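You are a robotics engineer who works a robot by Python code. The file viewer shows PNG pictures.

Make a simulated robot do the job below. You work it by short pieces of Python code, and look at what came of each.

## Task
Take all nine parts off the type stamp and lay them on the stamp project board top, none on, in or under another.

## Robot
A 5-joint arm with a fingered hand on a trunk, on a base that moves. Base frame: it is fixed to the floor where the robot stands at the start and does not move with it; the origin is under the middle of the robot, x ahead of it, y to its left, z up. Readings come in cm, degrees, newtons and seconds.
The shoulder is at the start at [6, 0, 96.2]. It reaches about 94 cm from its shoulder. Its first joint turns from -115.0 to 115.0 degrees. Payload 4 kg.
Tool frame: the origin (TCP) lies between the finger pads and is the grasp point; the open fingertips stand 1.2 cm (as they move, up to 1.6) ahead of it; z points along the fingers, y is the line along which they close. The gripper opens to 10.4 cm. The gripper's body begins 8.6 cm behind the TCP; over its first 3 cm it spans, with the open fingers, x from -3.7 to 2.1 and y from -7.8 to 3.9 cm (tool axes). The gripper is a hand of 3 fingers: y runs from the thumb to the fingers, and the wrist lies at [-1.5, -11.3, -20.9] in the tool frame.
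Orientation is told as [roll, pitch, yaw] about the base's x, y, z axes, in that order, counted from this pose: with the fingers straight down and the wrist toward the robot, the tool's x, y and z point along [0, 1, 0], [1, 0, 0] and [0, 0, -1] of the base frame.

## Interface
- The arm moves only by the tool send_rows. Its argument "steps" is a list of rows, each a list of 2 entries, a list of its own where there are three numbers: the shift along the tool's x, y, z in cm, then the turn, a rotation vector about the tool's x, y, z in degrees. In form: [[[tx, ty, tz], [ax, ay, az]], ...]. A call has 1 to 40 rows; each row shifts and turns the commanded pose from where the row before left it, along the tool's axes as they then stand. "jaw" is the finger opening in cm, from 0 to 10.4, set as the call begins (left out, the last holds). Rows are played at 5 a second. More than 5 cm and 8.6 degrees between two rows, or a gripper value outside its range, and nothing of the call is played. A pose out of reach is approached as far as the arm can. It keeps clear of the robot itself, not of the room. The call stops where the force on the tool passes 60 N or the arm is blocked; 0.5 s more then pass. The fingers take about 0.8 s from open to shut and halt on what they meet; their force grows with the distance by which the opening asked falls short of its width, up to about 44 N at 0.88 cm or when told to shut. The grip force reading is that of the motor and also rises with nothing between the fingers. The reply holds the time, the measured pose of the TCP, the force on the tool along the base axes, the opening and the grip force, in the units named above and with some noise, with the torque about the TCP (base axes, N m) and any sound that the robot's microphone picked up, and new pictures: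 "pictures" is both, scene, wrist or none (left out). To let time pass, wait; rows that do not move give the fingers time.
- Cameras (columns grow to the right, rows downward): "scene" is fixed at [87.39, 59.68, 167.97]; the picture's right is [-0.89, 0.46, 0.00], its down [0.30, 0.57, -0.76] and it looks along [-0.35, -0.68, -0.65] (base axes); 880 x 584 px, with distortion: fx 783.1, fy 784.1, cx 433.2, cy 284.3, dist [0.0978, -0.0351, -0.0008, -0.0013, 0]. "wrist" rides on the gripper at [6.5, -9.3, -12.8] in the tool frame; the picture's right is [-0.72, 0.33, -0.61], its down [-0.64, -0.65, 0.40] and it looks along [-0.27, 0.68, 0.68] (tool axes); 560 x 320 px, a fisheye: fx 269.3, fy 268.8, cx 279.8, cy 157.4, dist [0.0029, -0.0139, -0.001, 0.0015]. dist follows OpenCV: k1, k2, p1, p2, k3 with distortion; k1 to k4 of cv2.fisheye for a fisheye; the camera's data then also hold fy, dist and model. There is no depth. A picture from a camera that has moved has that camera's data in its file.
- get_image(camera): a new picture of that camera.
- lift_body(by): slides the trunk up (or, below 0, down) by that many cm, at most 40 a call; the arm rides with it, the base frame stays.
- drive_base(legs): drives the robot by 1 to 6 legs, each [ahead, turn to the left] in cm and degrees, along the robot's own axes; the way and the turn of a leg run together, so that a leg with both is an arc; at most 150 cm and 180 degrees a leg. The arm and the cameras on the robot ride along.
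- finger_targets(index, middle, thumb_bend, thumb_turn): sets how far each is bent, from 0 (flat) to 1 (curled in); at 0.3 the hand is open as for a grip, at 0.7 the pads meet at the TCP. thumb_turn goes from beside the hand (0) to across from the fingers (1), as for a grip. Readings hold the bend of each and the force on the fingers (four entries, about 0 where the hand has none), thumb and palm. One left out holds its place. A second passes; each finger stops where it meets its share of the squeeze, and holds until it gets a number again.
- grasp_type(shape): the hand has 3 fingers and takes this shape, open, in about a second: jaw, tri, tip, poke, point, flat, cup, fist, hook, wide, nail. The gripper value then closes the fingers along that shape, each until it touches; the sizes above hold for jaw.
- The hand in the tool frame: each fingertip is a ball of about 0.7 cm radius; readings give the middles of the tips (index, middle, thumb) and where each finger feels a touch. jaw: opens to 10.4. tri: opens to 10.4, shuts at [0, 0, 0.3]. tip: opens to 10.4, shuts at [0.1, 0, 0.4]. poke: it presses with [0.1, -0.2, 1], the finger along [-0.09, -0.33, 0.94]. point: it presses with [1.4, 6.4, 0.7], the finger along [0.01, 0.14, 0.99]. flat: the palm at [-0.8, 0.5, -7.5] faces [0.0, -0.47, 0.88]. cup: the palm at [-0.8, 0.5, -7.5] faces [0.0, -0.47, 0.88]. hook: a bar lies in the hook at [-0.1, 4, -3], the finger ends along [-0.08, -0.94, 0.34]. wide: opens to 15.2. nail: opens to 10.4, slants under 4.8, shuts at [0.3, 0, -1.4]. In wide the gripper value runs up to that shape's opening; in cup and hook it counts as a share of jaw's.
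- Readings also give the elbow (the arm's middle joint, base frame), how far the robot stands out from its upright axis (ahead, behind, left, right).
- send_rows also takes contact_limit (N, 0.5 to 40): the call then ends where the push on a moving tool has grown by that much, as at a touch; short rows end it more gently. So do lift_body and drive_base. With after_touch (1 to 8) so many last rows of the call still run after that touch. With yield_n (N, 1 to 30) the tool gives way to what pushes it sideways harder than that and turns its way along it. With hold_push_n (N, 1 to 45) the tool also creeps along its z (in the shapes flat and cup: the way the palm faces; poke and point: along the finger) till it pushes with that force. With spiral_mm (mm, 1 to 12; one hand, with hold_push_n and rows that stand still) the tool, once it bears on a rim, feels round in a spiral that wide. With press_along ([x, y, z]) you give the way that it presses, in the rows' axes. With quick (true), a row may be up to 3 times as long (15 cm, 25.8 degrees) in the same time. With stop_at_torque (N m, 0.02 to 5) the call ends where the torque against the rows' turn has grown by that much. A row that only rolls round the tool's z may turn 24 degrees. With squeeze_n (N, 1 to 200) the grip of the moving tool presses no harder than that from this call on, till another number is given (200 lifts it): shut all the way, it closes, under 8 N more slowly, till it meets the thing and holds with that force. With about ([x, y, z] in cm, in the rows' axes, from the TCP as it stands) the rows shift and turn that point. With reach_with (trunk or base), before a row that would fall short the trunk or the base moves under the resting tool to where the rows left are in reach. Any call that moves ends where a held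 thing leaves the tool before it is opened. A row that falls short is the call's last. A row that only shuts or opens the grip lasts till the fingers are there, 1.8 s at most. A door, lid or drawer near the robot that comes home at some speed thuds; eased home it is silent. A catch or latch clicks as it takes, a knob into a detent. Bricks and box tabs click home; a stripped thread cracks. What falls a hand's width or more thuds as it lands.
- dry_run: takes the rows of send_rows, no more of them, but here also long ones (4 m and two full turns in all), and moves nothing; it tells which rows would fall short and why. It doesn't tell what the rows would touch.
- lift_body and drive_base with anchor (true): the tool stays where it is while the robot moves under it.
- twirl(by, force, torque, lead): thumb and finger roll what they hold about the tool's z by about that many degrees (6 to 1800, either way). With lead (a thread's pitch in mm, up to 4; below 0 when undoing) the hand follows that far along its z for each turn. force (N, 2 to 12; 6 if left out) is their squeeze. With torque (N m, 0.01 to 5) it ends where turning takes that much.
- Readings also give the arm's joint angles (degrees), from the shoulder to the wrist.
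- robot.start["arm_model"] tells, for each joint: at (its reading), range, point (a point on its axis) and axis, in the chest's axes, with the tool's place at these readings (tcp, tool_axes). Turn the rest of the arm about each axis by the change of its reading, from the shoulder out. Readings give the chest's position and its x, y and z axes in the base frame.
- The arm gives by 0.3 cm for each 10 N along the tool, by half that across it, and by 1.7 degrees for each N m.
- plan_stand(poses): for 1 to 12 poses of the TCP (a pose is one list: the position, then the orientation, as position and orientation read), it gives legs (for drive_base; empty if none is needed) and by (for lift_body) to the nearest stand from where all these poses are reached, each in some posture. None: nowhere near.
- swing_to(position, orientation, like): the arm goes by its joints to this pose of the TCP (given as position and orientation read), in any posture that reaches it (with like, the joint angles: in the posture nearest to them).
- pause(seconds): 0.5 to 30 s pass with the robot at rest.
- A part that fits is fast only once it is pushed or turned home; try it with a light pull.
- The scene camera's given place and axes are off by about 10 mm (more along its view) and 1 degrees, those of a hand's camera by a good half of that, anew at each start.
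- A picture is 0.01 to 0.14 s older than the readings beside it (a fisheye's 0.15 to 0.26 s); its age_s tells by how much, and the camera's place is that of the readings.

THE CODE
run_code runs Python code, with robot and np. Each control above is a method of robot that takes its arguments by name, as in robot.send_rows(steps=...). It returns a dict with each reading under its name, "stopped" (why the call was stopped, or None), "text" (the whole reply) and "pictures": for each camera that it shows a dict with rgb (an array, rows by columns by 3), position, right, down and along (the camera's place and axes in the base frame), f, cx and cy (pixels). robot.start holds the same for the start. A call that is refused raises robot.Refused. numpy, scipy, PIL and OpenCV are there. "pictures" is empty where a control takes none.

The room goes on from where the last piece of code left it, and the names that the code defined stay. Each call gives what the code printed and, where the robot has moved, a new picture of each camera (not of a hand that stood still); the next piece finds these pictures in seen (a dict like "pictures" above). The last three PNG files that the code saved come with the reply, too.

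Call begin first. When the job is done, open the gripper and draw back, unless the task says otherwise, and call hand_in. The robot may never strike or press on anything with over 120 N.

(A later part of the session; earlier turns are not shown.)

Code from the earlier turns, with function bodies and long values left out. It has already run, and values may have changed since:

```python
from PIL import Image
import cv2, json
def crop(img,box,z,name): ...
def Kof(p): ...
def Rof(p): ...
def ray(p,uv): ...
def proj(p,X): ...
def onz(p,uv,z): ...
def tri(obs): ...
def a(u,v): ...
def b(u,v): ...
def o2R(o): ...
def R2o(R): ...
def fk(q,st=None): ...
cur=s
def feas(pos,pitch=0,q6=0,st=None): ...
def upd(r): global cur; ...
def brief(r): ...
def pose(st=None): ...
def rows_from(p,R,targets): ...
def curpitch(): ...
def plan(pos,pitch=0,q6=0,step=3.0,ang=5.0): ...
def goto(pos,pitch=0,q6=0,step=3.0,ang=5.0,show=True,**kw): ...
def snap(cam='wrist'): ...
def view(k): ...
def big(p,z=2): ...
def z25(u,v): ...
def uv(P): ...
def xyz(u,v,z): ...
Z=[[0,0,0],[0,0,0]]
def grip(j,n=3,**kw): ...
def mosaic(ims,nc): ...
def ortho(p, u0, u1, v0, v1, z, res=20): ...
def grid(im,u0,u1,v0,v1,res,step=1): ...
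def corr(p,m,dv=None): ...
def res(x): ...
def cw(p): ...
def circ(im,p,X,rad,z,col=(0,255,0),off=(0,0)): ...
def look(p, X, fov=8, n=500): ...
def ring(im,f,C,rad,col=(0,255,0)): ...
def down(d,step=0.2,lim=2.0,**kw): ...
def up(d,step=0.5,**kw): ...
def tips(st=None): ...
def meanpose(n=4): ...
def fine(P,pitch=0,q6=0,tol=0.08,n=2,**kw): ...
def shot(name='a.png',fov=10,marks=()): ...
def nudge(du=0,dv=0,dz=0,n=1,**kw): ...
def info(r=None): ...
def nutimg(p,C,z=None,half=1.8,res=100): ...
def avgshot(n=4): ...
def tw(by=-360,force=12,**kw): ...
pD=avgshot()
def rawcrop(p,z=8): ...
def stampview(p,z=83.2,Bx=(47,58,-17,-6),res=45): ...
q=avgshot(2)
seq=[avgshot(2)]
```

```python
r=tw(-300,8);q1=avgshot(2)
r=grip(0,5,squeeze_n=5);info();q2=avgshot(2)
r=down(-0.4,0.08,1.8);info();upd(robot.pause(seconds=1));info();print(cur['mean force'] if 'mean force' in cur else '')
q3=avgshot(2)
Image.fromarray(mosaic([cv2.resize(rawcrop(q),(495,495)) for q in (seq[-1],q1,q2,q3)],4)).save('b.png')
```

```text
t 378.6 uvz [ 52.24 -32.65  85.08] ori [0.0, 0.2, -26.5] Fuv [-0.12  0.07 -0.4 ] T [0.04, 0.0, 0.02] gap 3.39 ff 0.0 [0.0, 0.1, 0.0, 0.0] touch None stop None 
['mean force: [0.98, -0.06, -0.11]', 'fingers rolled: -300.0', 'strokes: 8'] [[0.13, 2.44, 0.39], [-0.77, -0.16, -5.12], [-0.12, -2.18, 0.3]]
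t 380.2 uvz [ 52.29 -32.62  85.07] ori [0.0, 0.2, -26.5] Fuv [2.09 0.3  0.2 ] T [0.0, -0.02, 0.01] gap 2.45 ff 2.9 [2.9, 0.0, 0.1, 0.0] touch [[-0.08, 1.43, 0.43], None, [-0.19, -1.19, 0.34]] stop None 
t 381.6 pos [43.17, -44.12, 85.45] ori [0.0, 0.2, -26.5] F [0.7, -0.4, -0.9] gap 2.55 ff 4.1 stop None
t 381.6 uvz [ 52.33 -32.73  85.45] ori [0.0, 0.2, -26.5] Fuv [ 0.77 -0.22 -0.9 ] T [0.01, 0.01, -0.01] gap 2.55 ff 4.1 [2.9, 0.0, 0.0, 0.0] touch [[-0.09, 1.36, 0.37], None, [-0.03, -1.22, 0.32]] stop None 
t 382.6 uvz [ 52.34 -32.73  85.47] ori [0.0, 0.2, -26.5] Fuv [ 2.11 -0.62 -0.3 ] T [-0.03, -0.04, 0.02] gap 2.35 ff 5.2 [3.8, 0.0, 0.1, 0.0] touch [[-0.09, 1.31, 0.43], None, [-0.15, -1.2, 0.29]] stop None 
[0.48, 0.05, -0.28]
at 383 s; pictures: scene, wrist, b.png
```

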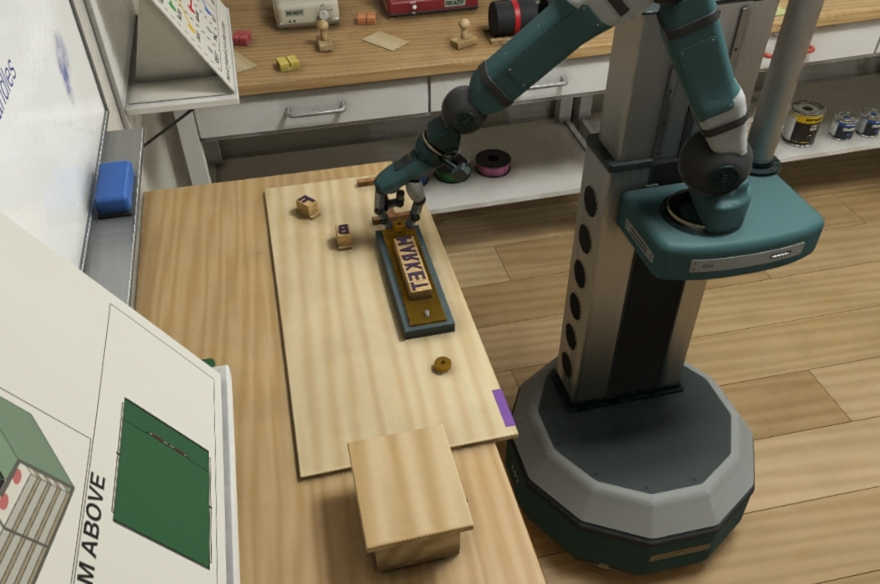

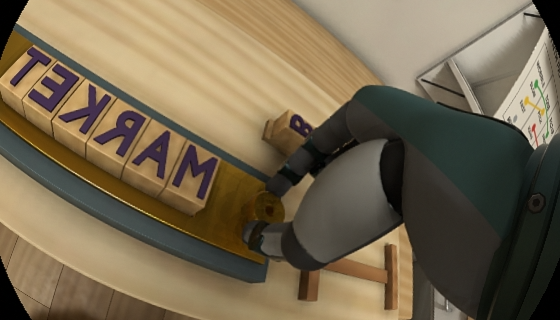

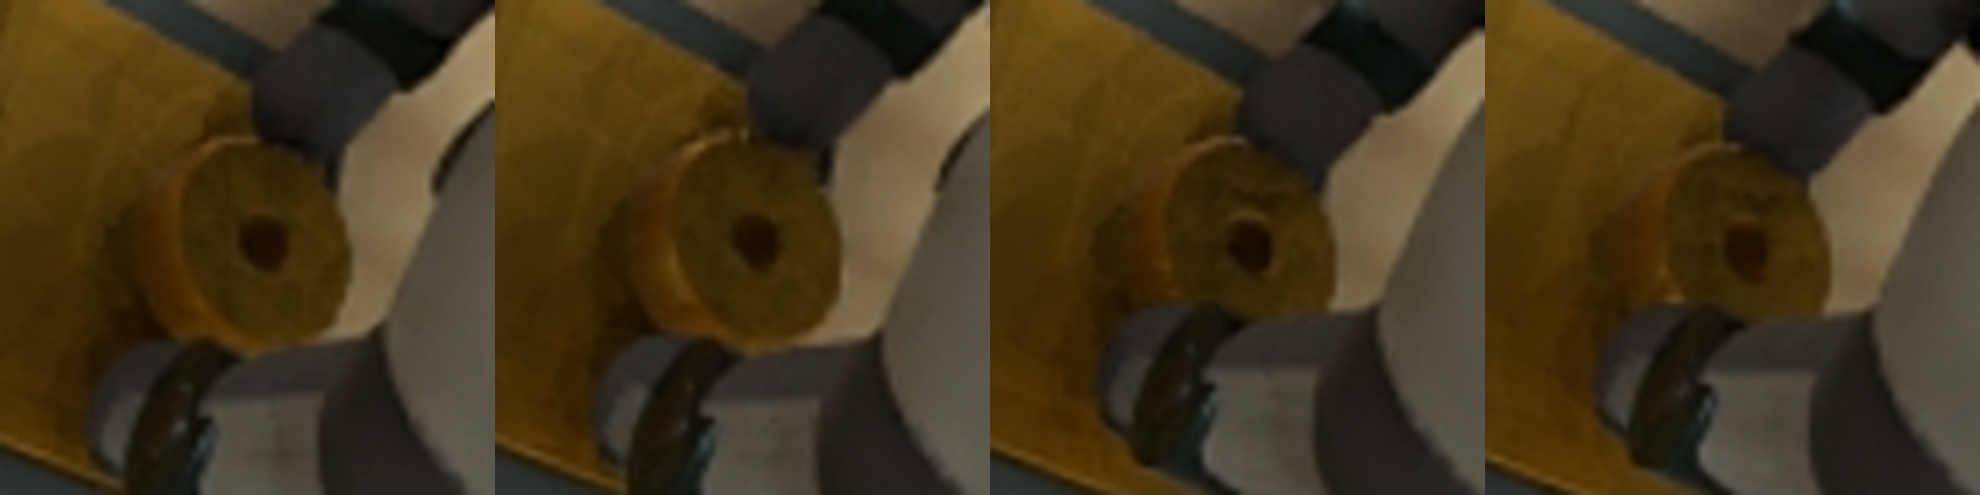

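```python
r=down(-1.8,0.2,2.5);info();upd(robot.pause(seconds=0.6));info()
q=shot(fov=12)
```

```text
t 384.8 pos [43.13, -44.05, 87.26] ori [0.0, 0.2, -26.5] F [0.3, -0.4, -0.9] gap 2.34 ff 5.1 stop None
t 384.8 uvz [ 52.28 -32.67  87.26] ori [0.0, 0.2, -26.5] Fuv [ 0.39 -0.32 -0.9 ] T [0.0, 0.02, 0.01] gap 2.34 ff 5.1 [3.7, 0.0, 0.0, 0.0] touch [[-0.04, 1.27, 0.4], None, [-0.1, -1.2, 0.35]] stop None 
t 385.4 uvz [ 52.28 -32.67  87.27] ori [0.0, 0.2, -26.5] Fuv [-0.59 -0.55 -0.6 ] T [0.03, 0.02, -0.01] gap 2.34 ff 5.0 [3.6, 0.1, 0.1, 0.1] touch [[-0.18, 1.23, 0.44], None, [-0.15, -1.22, 0.3]] stop None
at 385 s; pictures: scene, wrist, a.png
```

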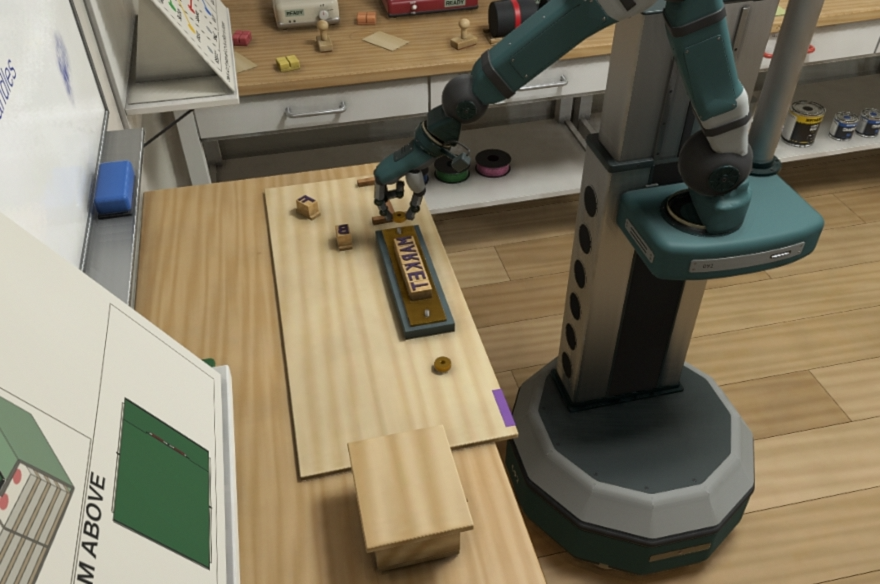

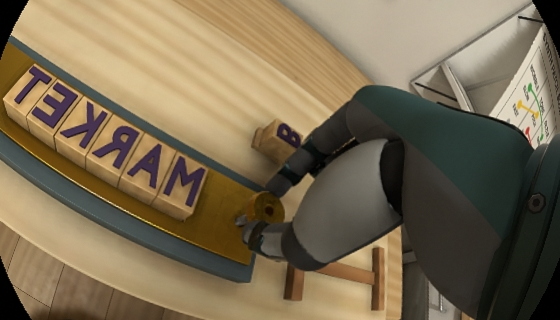

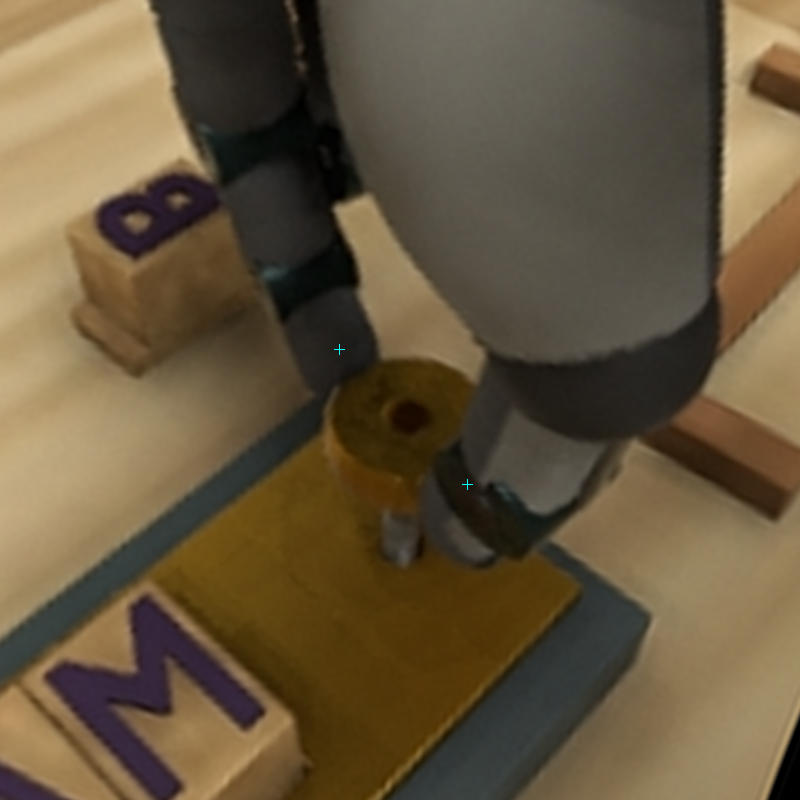

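```python
up(2,0.7);goto(xyz(52,4,89.3),step=2);goto(xyz(52,4,83.2),step=1.2);info()
r=down(1.5,0.1,2.0);info()
q=shot(fov=14)
```

```text
t 386.2 pos [43.08, -44.2, 89.07] ori [0.0, 0.2, -26.5] F [0.4, -0.5, -0.2] gap 2.34 ff 5.5 stop None
t 390.4 pos [51.56, -8.35, 89.39] ori [0.1, 0.2, 11.7] F [-0.2, -0.1, 0.1] gap 2.35 ff 5.4 stop None
t 392.1 pos [51.38, -8.3, 83.22] ori [-0.1, -0.1, 11.9] F [0.2, -0.2, 0.4] gap 2.35 ff 5.7 stop None
t 392.1 uvz [51.89  4.01 83.22] ori [-0.1, -0.1, 11.9] Fuv [ 0.24 -0.15  0.4 ] T [-0.01, -0.02, -0.02] gap 2.35 ff 5.7 [3.4, 0.0, 0.1, 0.0] touch [[-0.08, 1.34, 0.43], None, [-0.11, -1.19, 0.34]] stop None 
t 395.0 pos [51.43, -8.19, 82.3] ori [0.0, -0.1, 12.0] F [-1.4, 0.2, 0.6] gap 2.33 ff 5.1 stop stopped in row 12: the force on the tool changed by as much as was asked; the commanded pose now lies on the row's line, as far along as the tool got
t 395.0 uvz [51.91  4.13 82.3 ] ori [0.0, -0.1, 12.0] Fuv [-1.41 -0.13  0.6 ] T [0.02, -0.03, 0.01] gap 2.33 ff 5.1 [3.5, 0.0, 0.1, 0.1] touch [[-0.09, 1.36, 0.38], None, [-0.11, -1.27, 0.28]] stop stopped in row 12: the force on the tool changed by as much as was asked; the commanded pose now lies on the row's line, as far along as the tool got
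at 395 s; pictures: scene, wrist, a.png
```

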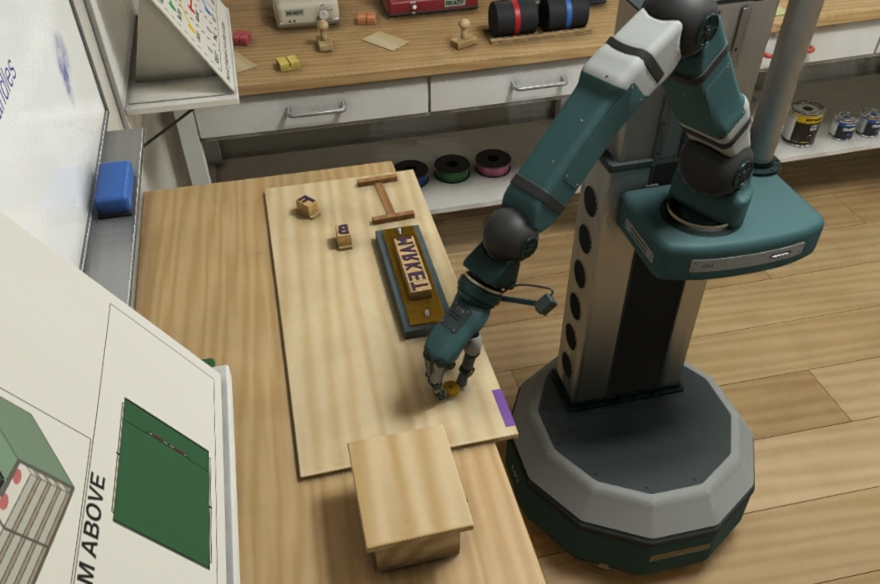

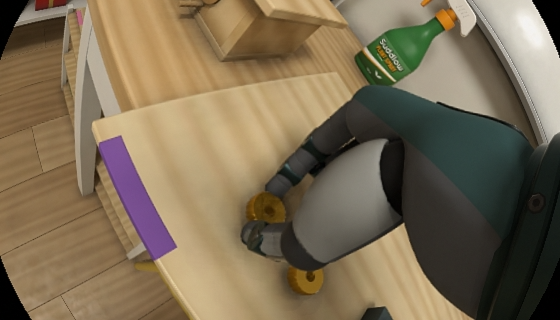

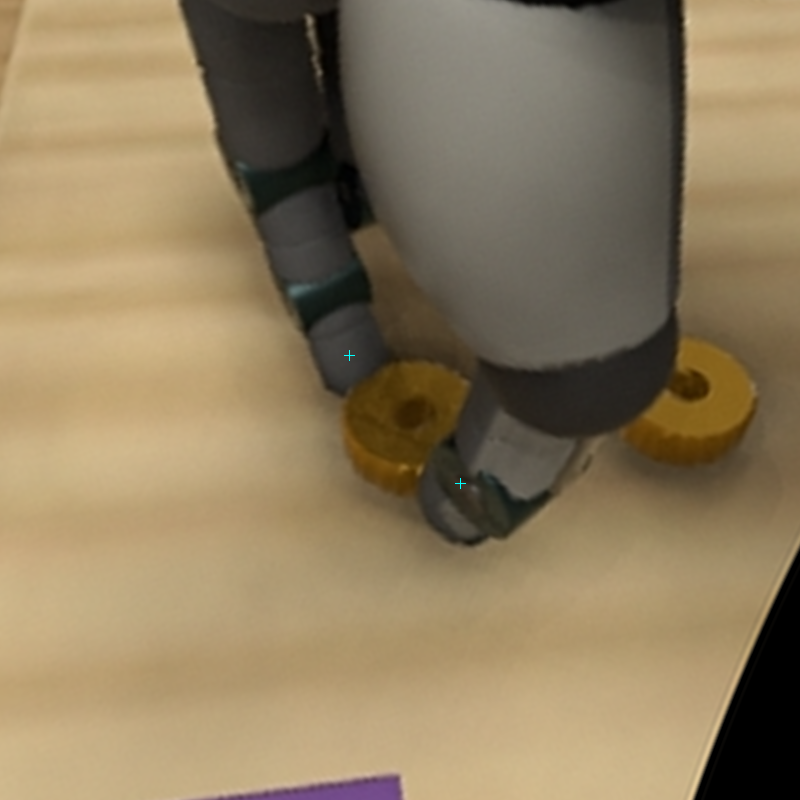

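```python
r=grip(3.6,4);info()
up(2,0.5);up(5,1.5)
goto(xyz(52,-29,91),step=3);upd(robot.pause(seconds=.5));pa=avgshot(3)
goto(xyz(49,-24,89),pitch=30,q6=15);upd(robot.pause(seconds=.5));pb=avgshot(4);print(uv(pb['position']),cur['joint angles'])
im,f=look(pb,xyz(49.4,-14,83),12,1000);Image.fromarray(im).save('a.png')
B2=(46,59,-37,-5)
Image.fromarray(mosaic([grid(ortho(q,*B2,83.2,45),*B2,45,1) for q in (pa,pb)],1)).save('b.png')
```

```text
t 396.6 uvz [51.93  4.13 82.27] ori [0.0, -0.1, 12.0] Fuv [-0.8   0.32 -0.4 ] T [-0.01, -0.01, 0.01] gap 3.66 ff 0.0 [0.0, 0.1, 0.0, 0.0] touch None stop None 
t 397.6 pos [51.52, -8.24, 84.25] ori [0.0, -0.2, 11.9] F [0.0, 0.3, 0.0] gap 3.66 ff 0.1 stop None
t 398.9 pos [51.38, -8.24, 89.3] ori [0.0, -0.1, 12.0] F [0.4, 0.2, 0.2] gap 3.66 ff 0.0 stop None
t 401.8 pos [43.86, -40.46, 90.94] ori [-0.1, -0.2, -22.3] F [0.1, 0.4, -0.8] gap 3.66 ff 0.1 stop None
t 404.1 pos [42.09, -34.95, 88.88] ori [15.6, -28.5, -31.8] F [0.3, -0.7, 0.6] gap 3.65 ff 0.1 stop None
[ 35.99 -17.41  96.66] [95.0, 5.8, 0.0, 143.9, 0.0, -36.9, 14.9]
at 405 s; pictures: scene, wrist, a.png, b.png
```

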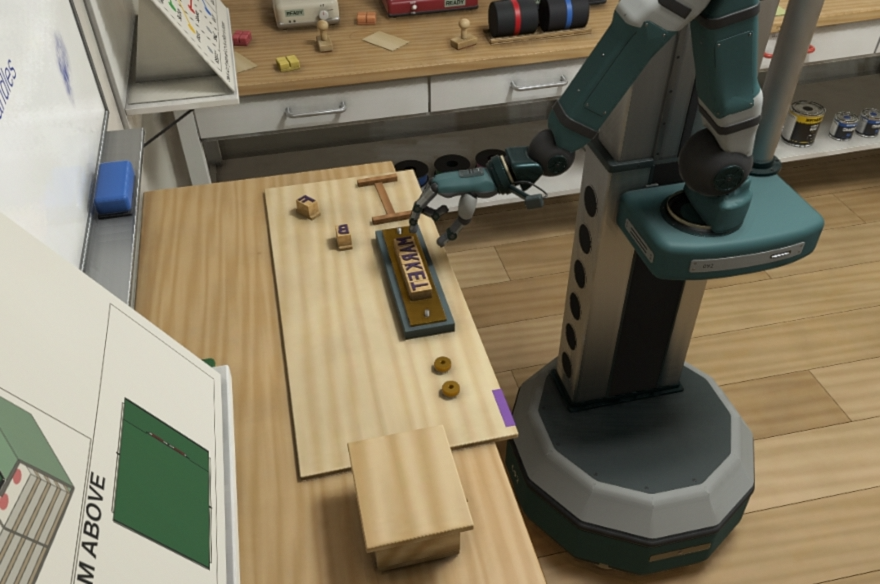

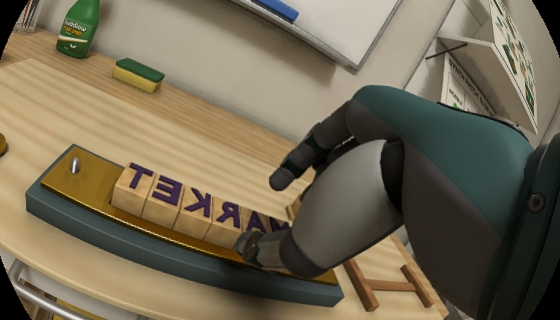

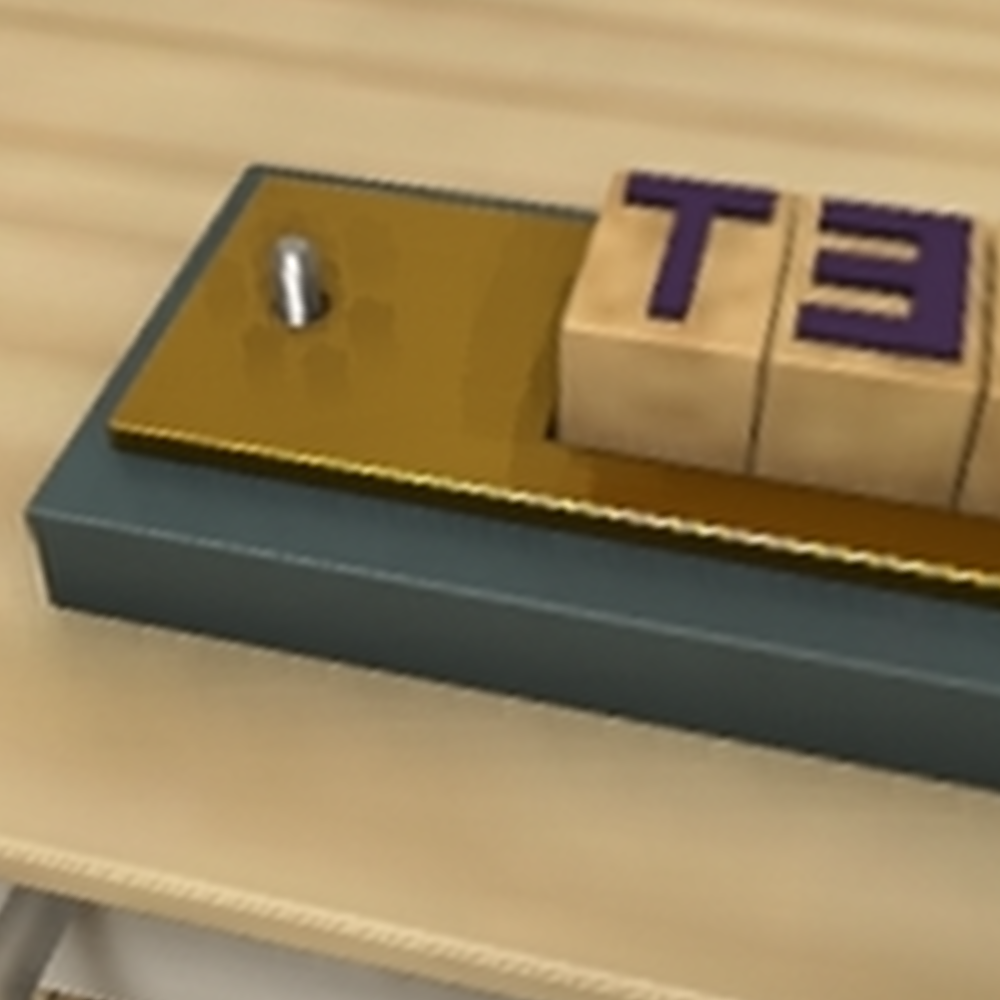

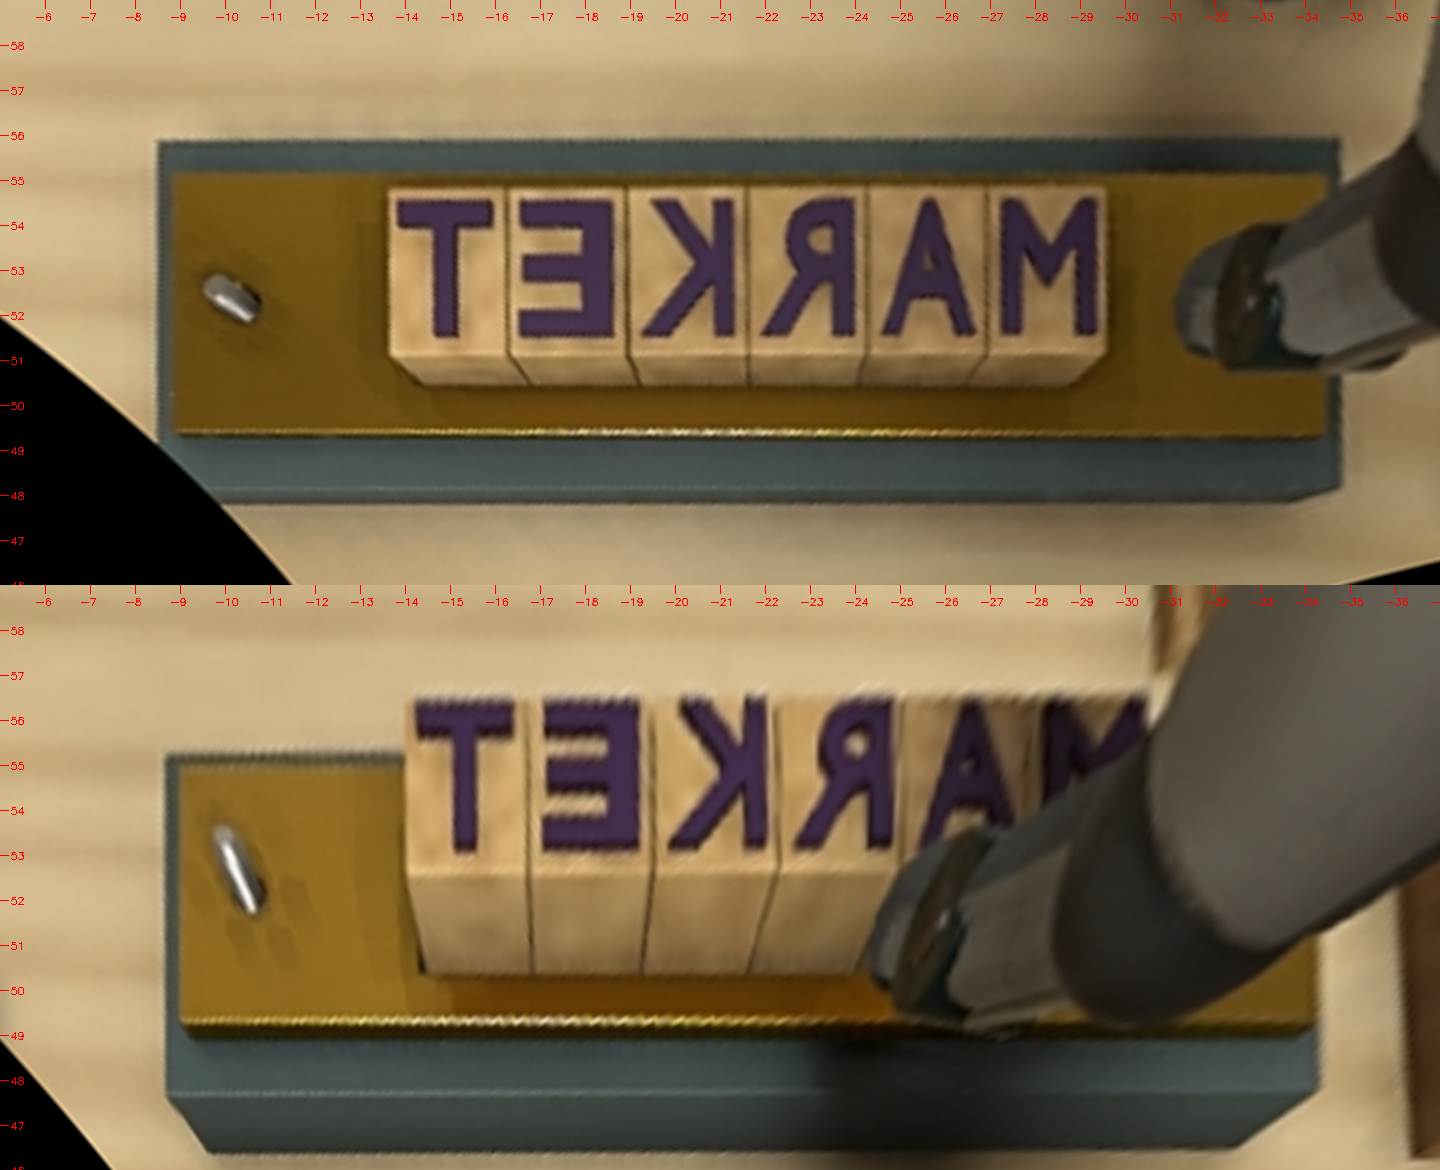

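```python
goto(xyz(52.2,-21.5,90),0,0)
r=upd(robot.grasp_type(shape='jaw'));r=grip(6.4,4);print(r['fingertips'],r['finger_gap'])
fine(xyz(52.23,-21.45,86.5));meanpose(2);print(tips())
q=avgshot(2)
B3=(46,59,-30,-7)
im=grid(ortho(q,*B3,83.2,55),*B3,55,1);Image.fromarray(im).save('b.png')
q=shot(fov=14)
```

```text
t 406.6 pos [45.58, -33.11, 89.9] ori [0.0, 0.1, -14.3] F [-0.1, 0.3, -0.5] gap 3.65 ff 0.0 stop None
[[0.58, 3.89, 0.41], [-1.07, 3.9, 0.45], [0.0, -4.0, 0.34]] 6.49
at [ 52.23 -21.46  86.5 ] [0.0, 0.0, -14.3] [-0.4, 0.4, 0.1] None
mean [ 52.23 -21.46  86.53] [  0.    0.  -14.3] F [-0.1   0.55  0.2 ] sd [0.   0.   0.01]
[[ 56.13 -20.93  86.12]
 [ 56.12 -22.58  86.08]
 [ 48.23 -21.41  86.19]]
at 412 s; pictures: scene, wrist, b.png, a.png
```

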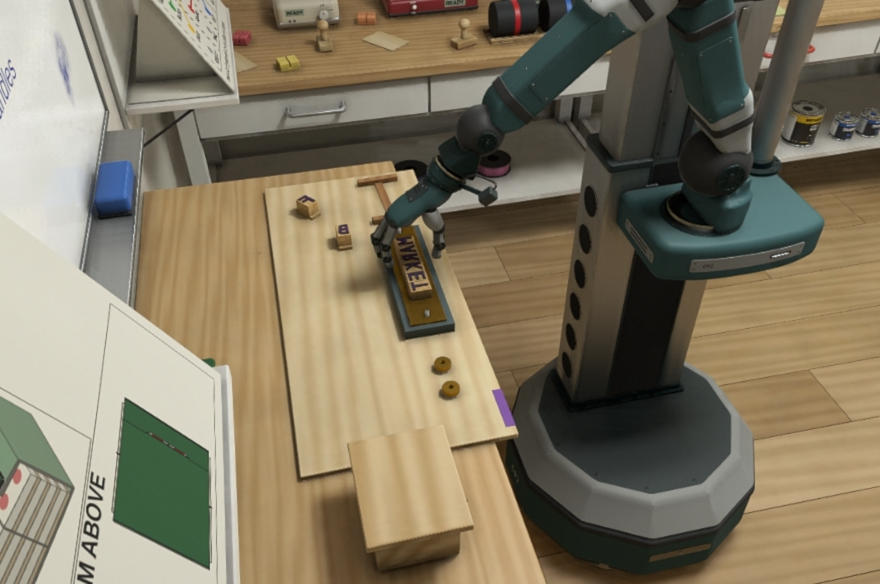

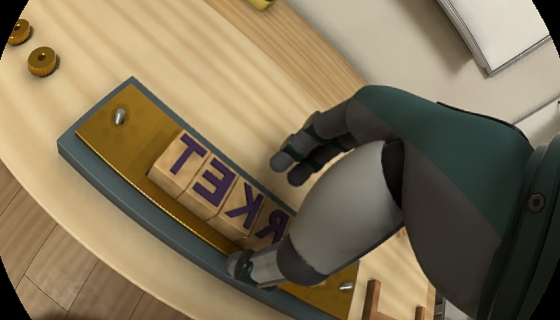

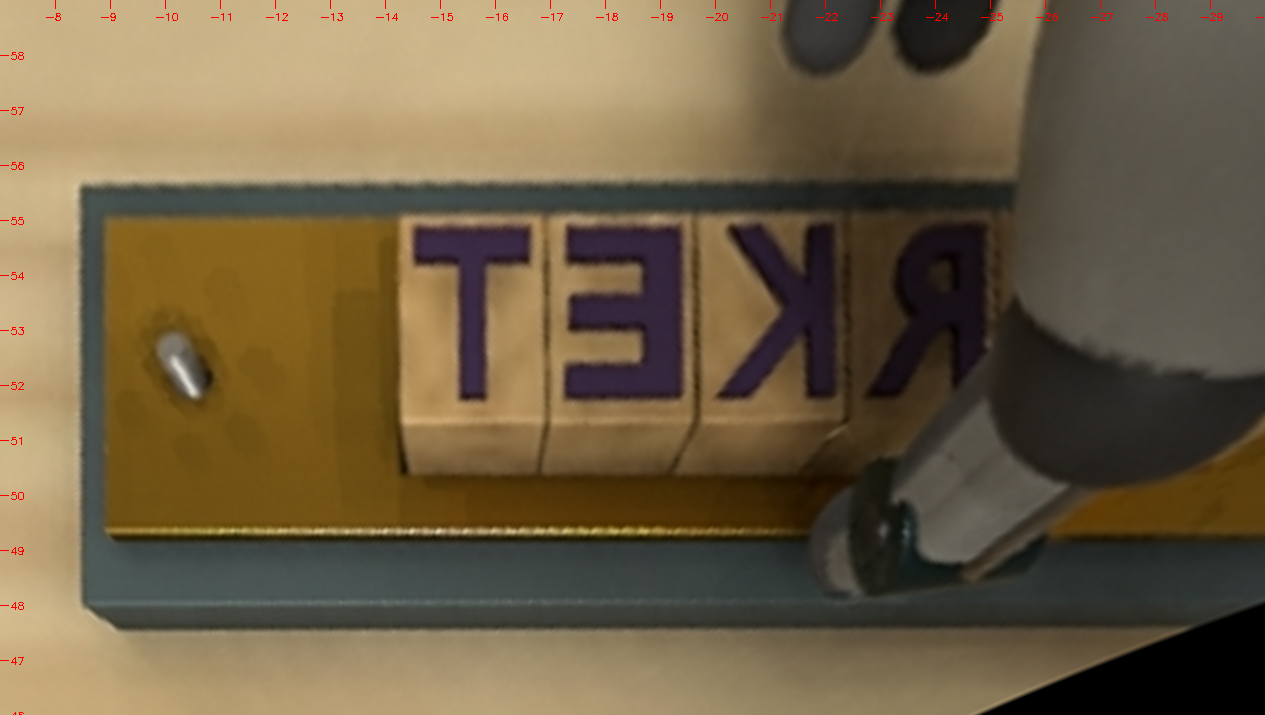

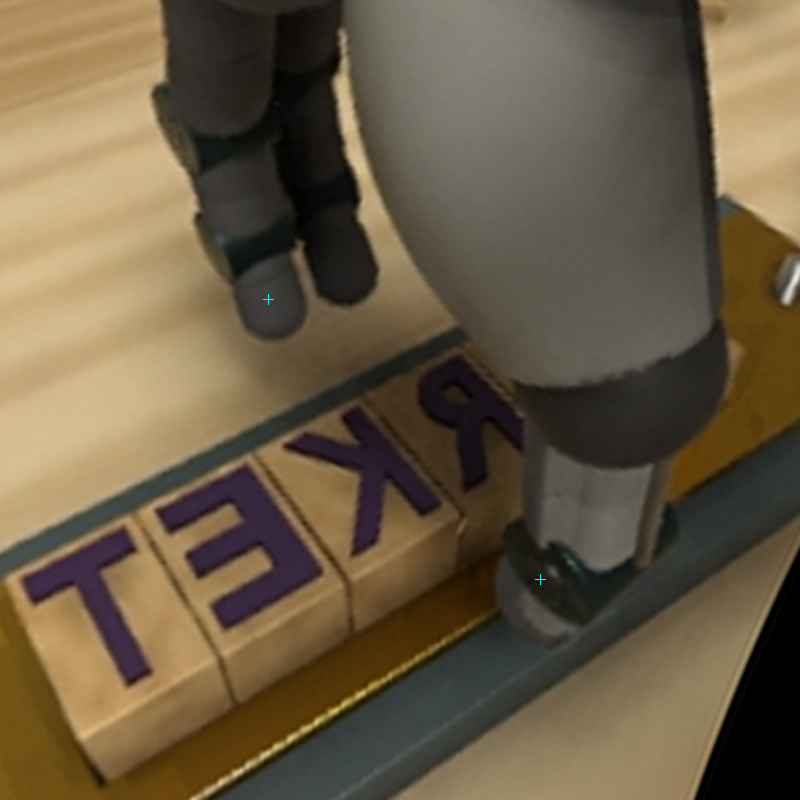

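```python
r=grip(6.1,4);print(r['fingertips'],r['finger_gap'])
fine(xyz(52.23,-21.45,85.0),pitch=0.7)
r=down(1.6,0.1,2.5);info();print(r['finger forces'],tips())
q=shot(fov=12)
```

```text
[[0.59, 3.73, 0.41], [-1.03, 3.84, 0.37], [-0.04, -3.86, 0.28]] 6.13
at [ 52.04 -21.39  84.91] [-0.1, -0.6, -14.2] [-0.6, 0.0, -0.5] None
t 417.9 pos [45.56, -33.2, 83.84] ori [-0.1, -0.6, -14.2] F [1.0, 0.1, 1.1] gap 6.15 ff 0.1 stop stopped in row 12: the force on the tool changed by as much as was asked; the commanded pose now lies on the row's line, as far along as the tool got
t 417.9 uvz [ 52.09 -21.56  83.84] ori [-0.1, -0.6, -14.2] Fuv [0.95 0.33 1.1 ] T [-0.02, -0.04, -0.02] gap 6.15 ff 0.1 [0.4, 0.5, 0.0, 0.0] touch [[0.7, 3.51, 0.87], [-0.7, 3.76, 1.08], None] stop stopped in row 12: the force on the tool changed by as much as was asked; the commanded pose now lies on the row's line, as far along as the tool got 
[0.4, 0.5, 0.0, 0.0, 0.1, 0.1] [[ 55.83 -21.01  83.47]
 [ 55.92 -22.63  83.51]
 [ 48.23 -21.56  83.52]]
at 418 s; pictures: scene, wrist, a.png
```

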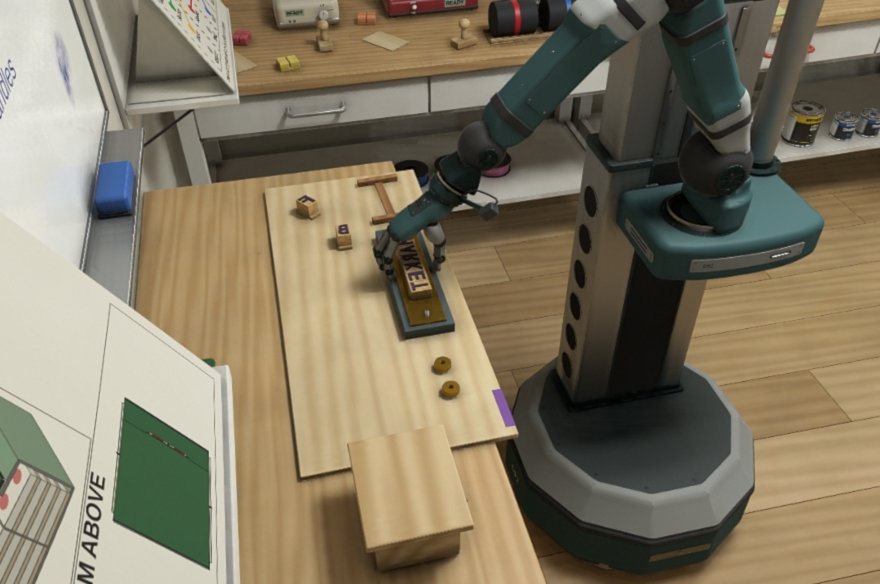

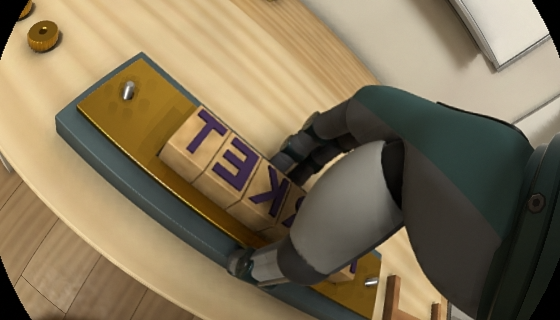

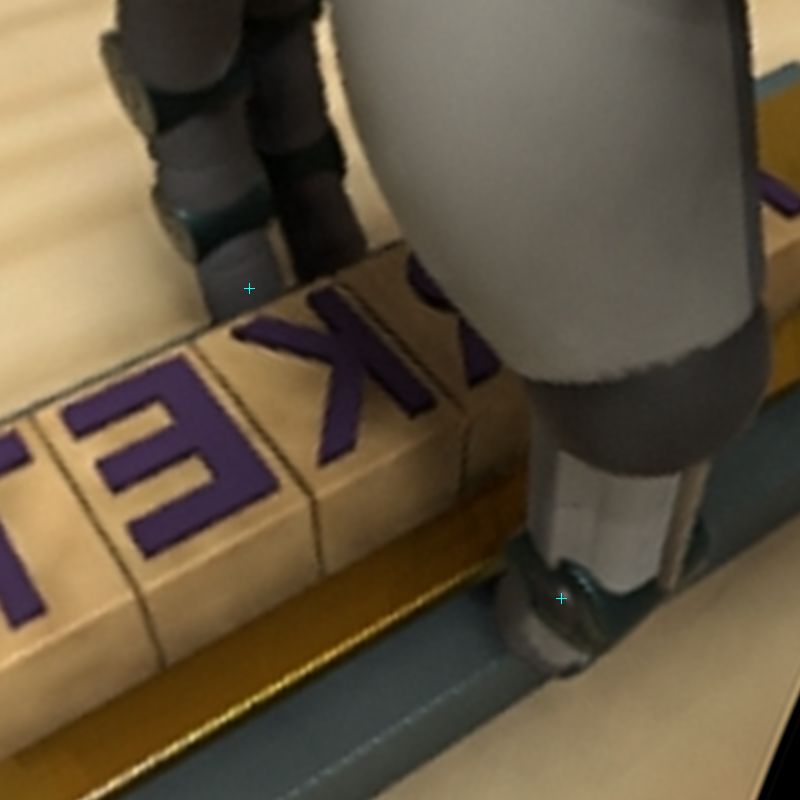

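```python
nudge(0.12,0,0)
r=upd(robot.send_rows(steps=[Z]*8,jaw=0,squeeze_n=12,hold_push_n=2.5));info();print(r['finger forces'],r['fingertips'],tips())
upd(robot.pause(seconds=1));info();print(cur['mean force'])
q=shot(fov=12)
```

```text
t 418.5 uvz [ 52.42 -21.49  83.93] ori [-0.1, -0.6, -14.2] Fuv [-0.11  1.31  0.2 ] T [0.02, -0.02, 0.03] gap 6.09 ff 0.1 [0.1, 0.5, 0.0, 0.1] touch [None, [-0.79, 3.72, 1.24], None] stop None 
t 421.2 uvz [ 52.41 -21.59  84.34] ori [0.0, -0.8, -14.3] Fuv [ 1.5  -1.08  3.9 ] T [0.03, 0.09, -0.05] gap 4.26 ff 10.1 [4.7, 2.5, 0.1, 0.1] touch [[0.9, 2.83, 1.11], [-1.55, 2.9, 1.09], [-0.35, -2.85, 0.93]] stop None 
[4.7, 2.5, 0.1, 0.1, 6.8, 0.0] [[0.54, 2.71, 0.35], [-1.08, 2.89, 0.35], [0.05, -2.83, 0.24]] [[ 55.13 -21.09  84.03]
 [ 55.29 -22.71  84.03]
 [ 49.58 -21.51  84.06]]
t 422.2 uvz [ 52.39 -21.57  84.35] ori [0.1, -0.8, -14.3] Fuv [1.15 0.79 3.7 ] T [0.03, 0.02, -0.01] gap 4.11 ff 12.0 [5.6, 4.2, 0.0, 0.0] touch [[0.88, 2.78, 1.21], [-1.49, 2.93, 1.16], [-0.44, -2.92, 1.11]] stop None 
[0.46, -0.12, 4.11]
at 422 s; pictures: scene, wrist, a.png
```

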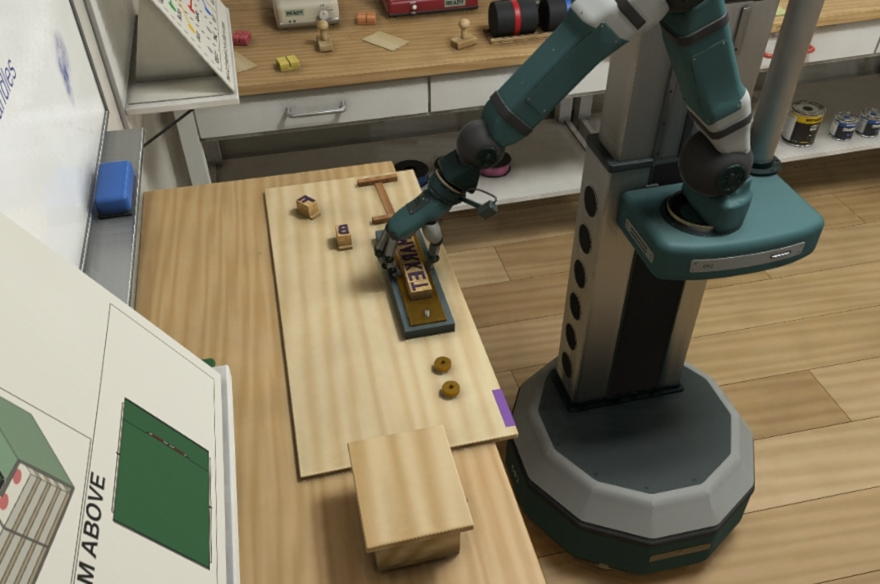

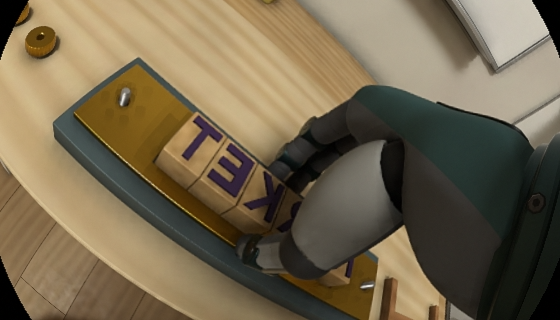

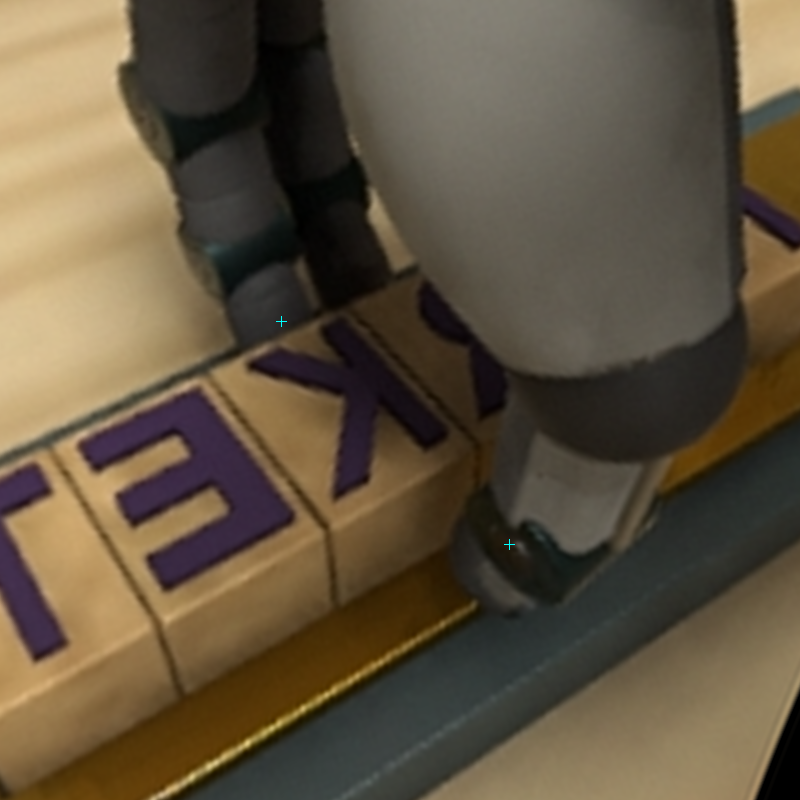

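```python
nudge(0,0,0.3);r=grip(6.3,4);info()
fine(xyz(52.25,-21.5,84.5),pitch=1.0)
r=down(1.0,0.08,3.5);info();print(r['finger forces'],tips())
upd(robot.pause(seconds=1));info();print(cur['mean force'],cur['finger forces'])
```

```text
t 422.8 uvz [ 52.19 -21.48  84.33] ori [0.0, -0.6, -14.2] Fuv [ 0.86 -1.44 -1.7 ] T [-0.02, -0.01, 0.02] gap 4.08 ff 12.4 [5.1, 4.0, 0.0, 0.0] touch [[0.84, 2.84, 1.18], [-1.55, 2.89, 1.19], [-0.5, -2.91, 1.09]] stop None 
t 424.3 uvz [ 52.26 -21.55  84.29] ori [0.1, -0.7, -14.3] Fuv [-0.44 -0.31  0.1 ] T [0.04, 0.0, 0.0] gap 6.09 ff 0.1 [0.0, 0.0, 0.0, 0.1] touch None stop None 
at [ 52.49 -21.42  84.56] [0.0, -1.2, -14.3] [0.1, -0.2, 0.3] None
t 428.2 pos [45.79, -33.28, 83.91] ori [0.0, -0.9, -14.1] F [0.0, -1.8, 2.4] gap 6.17 ff 0.1 stop stopped in row 11: the force on the tool changed by as much as was asked; the commanded pose now lies on the row's line, as far along as the tool got
t 428.2 uvz [ 52.33 -21.58  83.91] ori [0.0, -0.9, -14.1] Fuv [ 0.42 -1.75  2.4 ] T [-0.06, -0.06, -0.03] gap 6.17 ff 0.1 [0.0, 2.0, 0.1, 0.1] touch [None, [-0.96, 3.77, 1.17], None] stop stopped in row 11: the force on the tool changed by as much as was asked; the commanded pose now lies on the row's line, as far along as the tool got 
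[0.0, 2.0, 0.1, 0.1, 0.0, 0.1] [[ 56.2  -21.04  83.57]
 [ 56.19 -22.68  83.54]
 [ 48.37 -21.61  83.51]]
t 429.2 uvz [ 52.32 -21.55  83.91] ori [0.0, -0.9, -14.1] Fuv [-0.58  0.27  2.  ] T [-0.06, -0.07, 0.02] gap 6.25 ff 0.1 [0.1, 1.6, 0.0, 0.0] touch [None, [-0.78, 3.83, 1.24], None] stop None 
[-0.78, -0.08, 1.67] [0.1, 1.6, 0.0, 0.0, 0.0, 0.0]
at 429 s; pictures: scene, wrist
```

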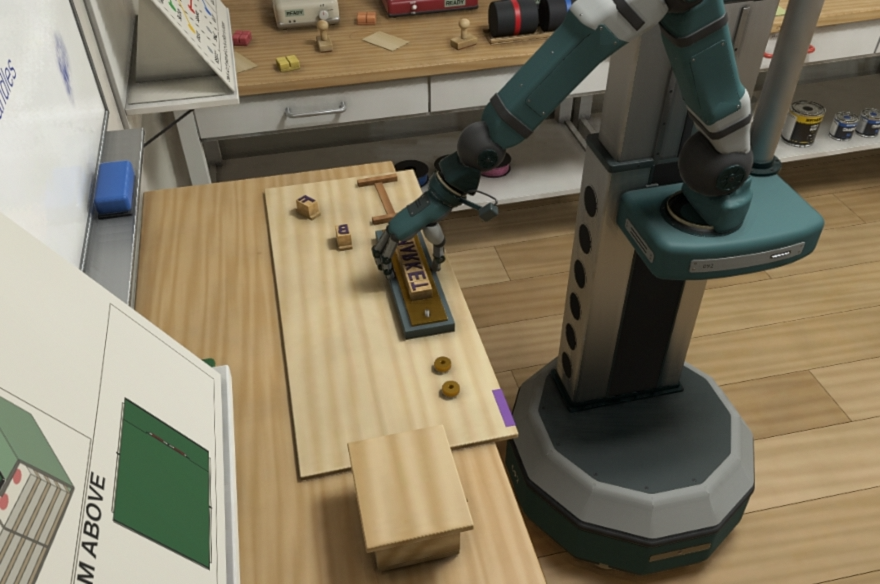

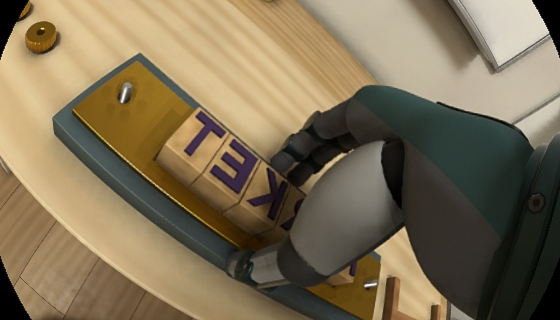

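```python
nudge(-0.05,0,-0.1);print(cur['finger forces'])
r=grip(0,8,squeeze_n=8);info();print(r['finger forces'],r['fingertips'],tips())
upd(robot.pause(seconds=1));info();print(cur['mean force'],cur['finger forces'])
q=shot(fov=12)
```

```text
t 429.5 uvz [ 52.25 -21.42  83.89] ori [0.1, -1.1, -14.1] Fuv [1.09 0.16 0.8 ] T [-0.06, -0.1, 0.0] gap 6.3 ff 0.1 [0.1, 2.0, 0.0, 0.0] touch [None, [-0.76, 3.93, 1.14], None] stop None 
[0.1, 2.0, 0.0, 0.0, 0.1, 0.0]
t 431.3 uvz [ 52.25 -21.41  83.9 ] ori [0.1, -0.9, -14.2] Fuv [0.8 0.5 2.9] T [0.0, -0.02, -0.04] gap 5.37 ff 7.8 [4.8, 2.9, 0.0, 0.0] touch [[0.58, 2.99, 0.71], [-1.02, 2.89, 0.66], [-0.55, -3.86, 1.09]] stop None 
[4.8, 2.9, 0.0, 0.0, 7.0, 0.1] [[0.65, 3.3, 0.43], [-1.07, 3.29, 0.39], [-0.03, -3.56, 0.34]] [[ 55.56 -20.8   83.52]
 [ 55.53 -22.52  83.56]
 [ 48.7  -21.41  83.5 ]]
t 432.3 uvz [ 52.25 -21.41  83.9 ] ori [0.1, -0.9, -14.2] Fuv [0.82 2.15 3.7 ] T [-0.04, -0.04, 0.02] gap 5.37 ff 7.9 [4.7, 2.9, 0.1, 0.0] touch [[0.58, 2.91, 0.77], [-1.11, 2.93, 0.73], [-0.54, -3.92, 1.15]] stop None 
[0.98, 0.31, 3.0] [4.7, 2.9, 0.1, 0.0, 6.9, 0.0]
at 432 s; pictures: scene, wrist, a.png
```

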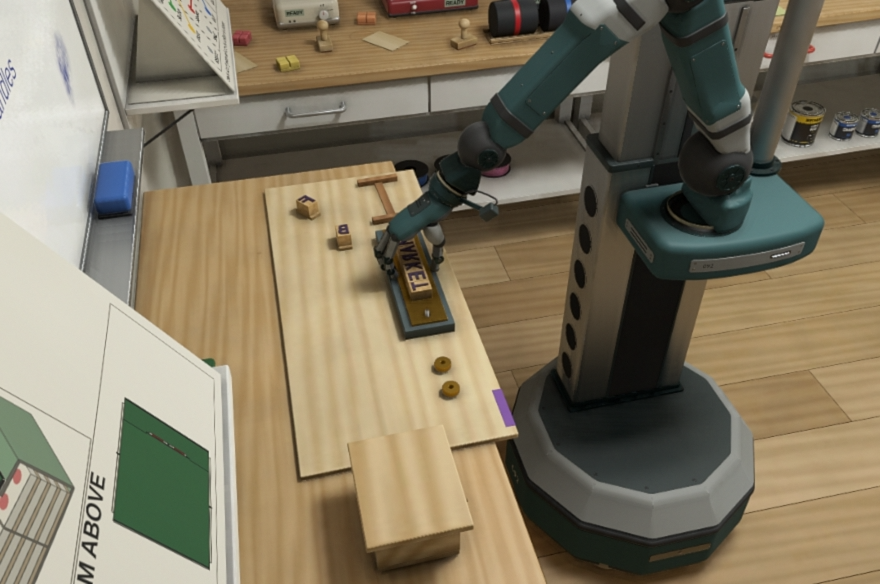

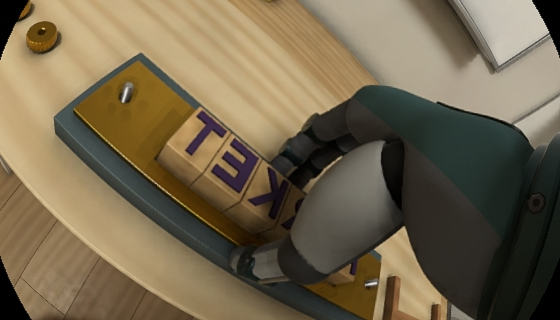

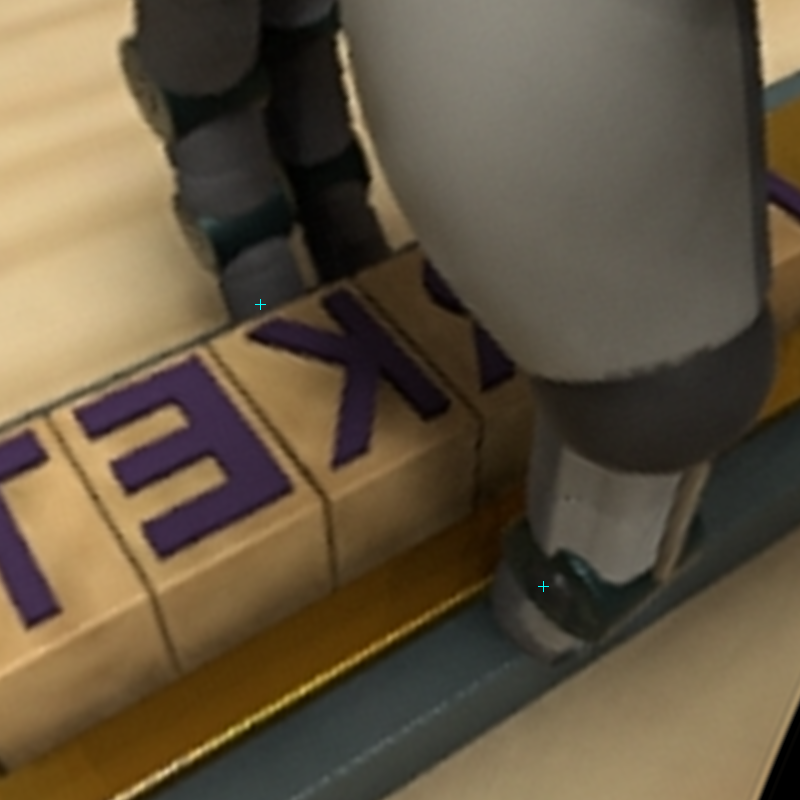

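```python
r=grip(6.3,3);info()
nudge(0,0,0.17)
r=grip(0,8,squeeze_n=2);info();print(r['finger forces'],r['fingertips'],tips())
upd(robot.pause(seconds=1));info();print(cur['mean force'],cur['finger forces'])
```

```text
t 434.0 uvz [ 52.21 -21.42  83.85] ori [0.1, -1.0, -14.2] Fuv [-1.21  0.74  3.5 ] T [0.0, -0.08, -0.03] gap 5.84 ff 5.1 [2.8, 0.3, 0.0, 0.0] touch [[0.85, 3.61, 1.06], None, [-0.31, -3.75, 1.1]] stop None 
t 434.7 uvz [ 52.28 -21.48  83.95] ori [0.1, -0.9, -14.2] Fuv [0.68 0.16 1.  ] T [-0.02, -0.02, 0.01] gap 5.55 ff 0.1 [0.8, 0.1, 0.0, 0.0] touch [[0.55, 2.91, 0.68], None, None] stop None 
t 436.9 uvz [ 52.25 -21.48  84.  ] ori [0.1, -0.9, -14.2] Fuv [-0.68 -0.16  0.7 ] T [-0.03, -0.01, -0.01] gap 5.4 ff 2.1 [0.0, 1.1, 0.0, 0.0] touch [None, [-1.11, 2.91, 0.75], [-0.04, -2.99, 0.71]] stop None 
[0.0, 1.1, 0.0, 0.0, 1.7, 0.1] [[0.59, 3.5, 0.37], [-1.08, 3.4, 0.49], [0.02, -3.35, 0.17]] [[ 55.76 -20.92  83.69]
 [ 55.64 -22.59  83.56]
 [ 48.9  -21.42  83.78]]
t 437.9 uvz [ 52.25 -21.48  84.  ] ori [0.1, -0.9, -14.2] Fuv [-0.37 -0.19  0.5 ] T [0.01, 0.0, 0.02] gap 5.4 ff 2.0 [0.1, 1.1, 0.0, 0.0] touch [None, [-1.09, 3.01, 0.79], [0.01, -2.88, 0.67]] stop None 
[-0.53, 0.21, 0.87] [0.1, 1.1, 0.0, 0.0, 1.6, 0.0]
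at 438 s; pictures: scene, wrist
```

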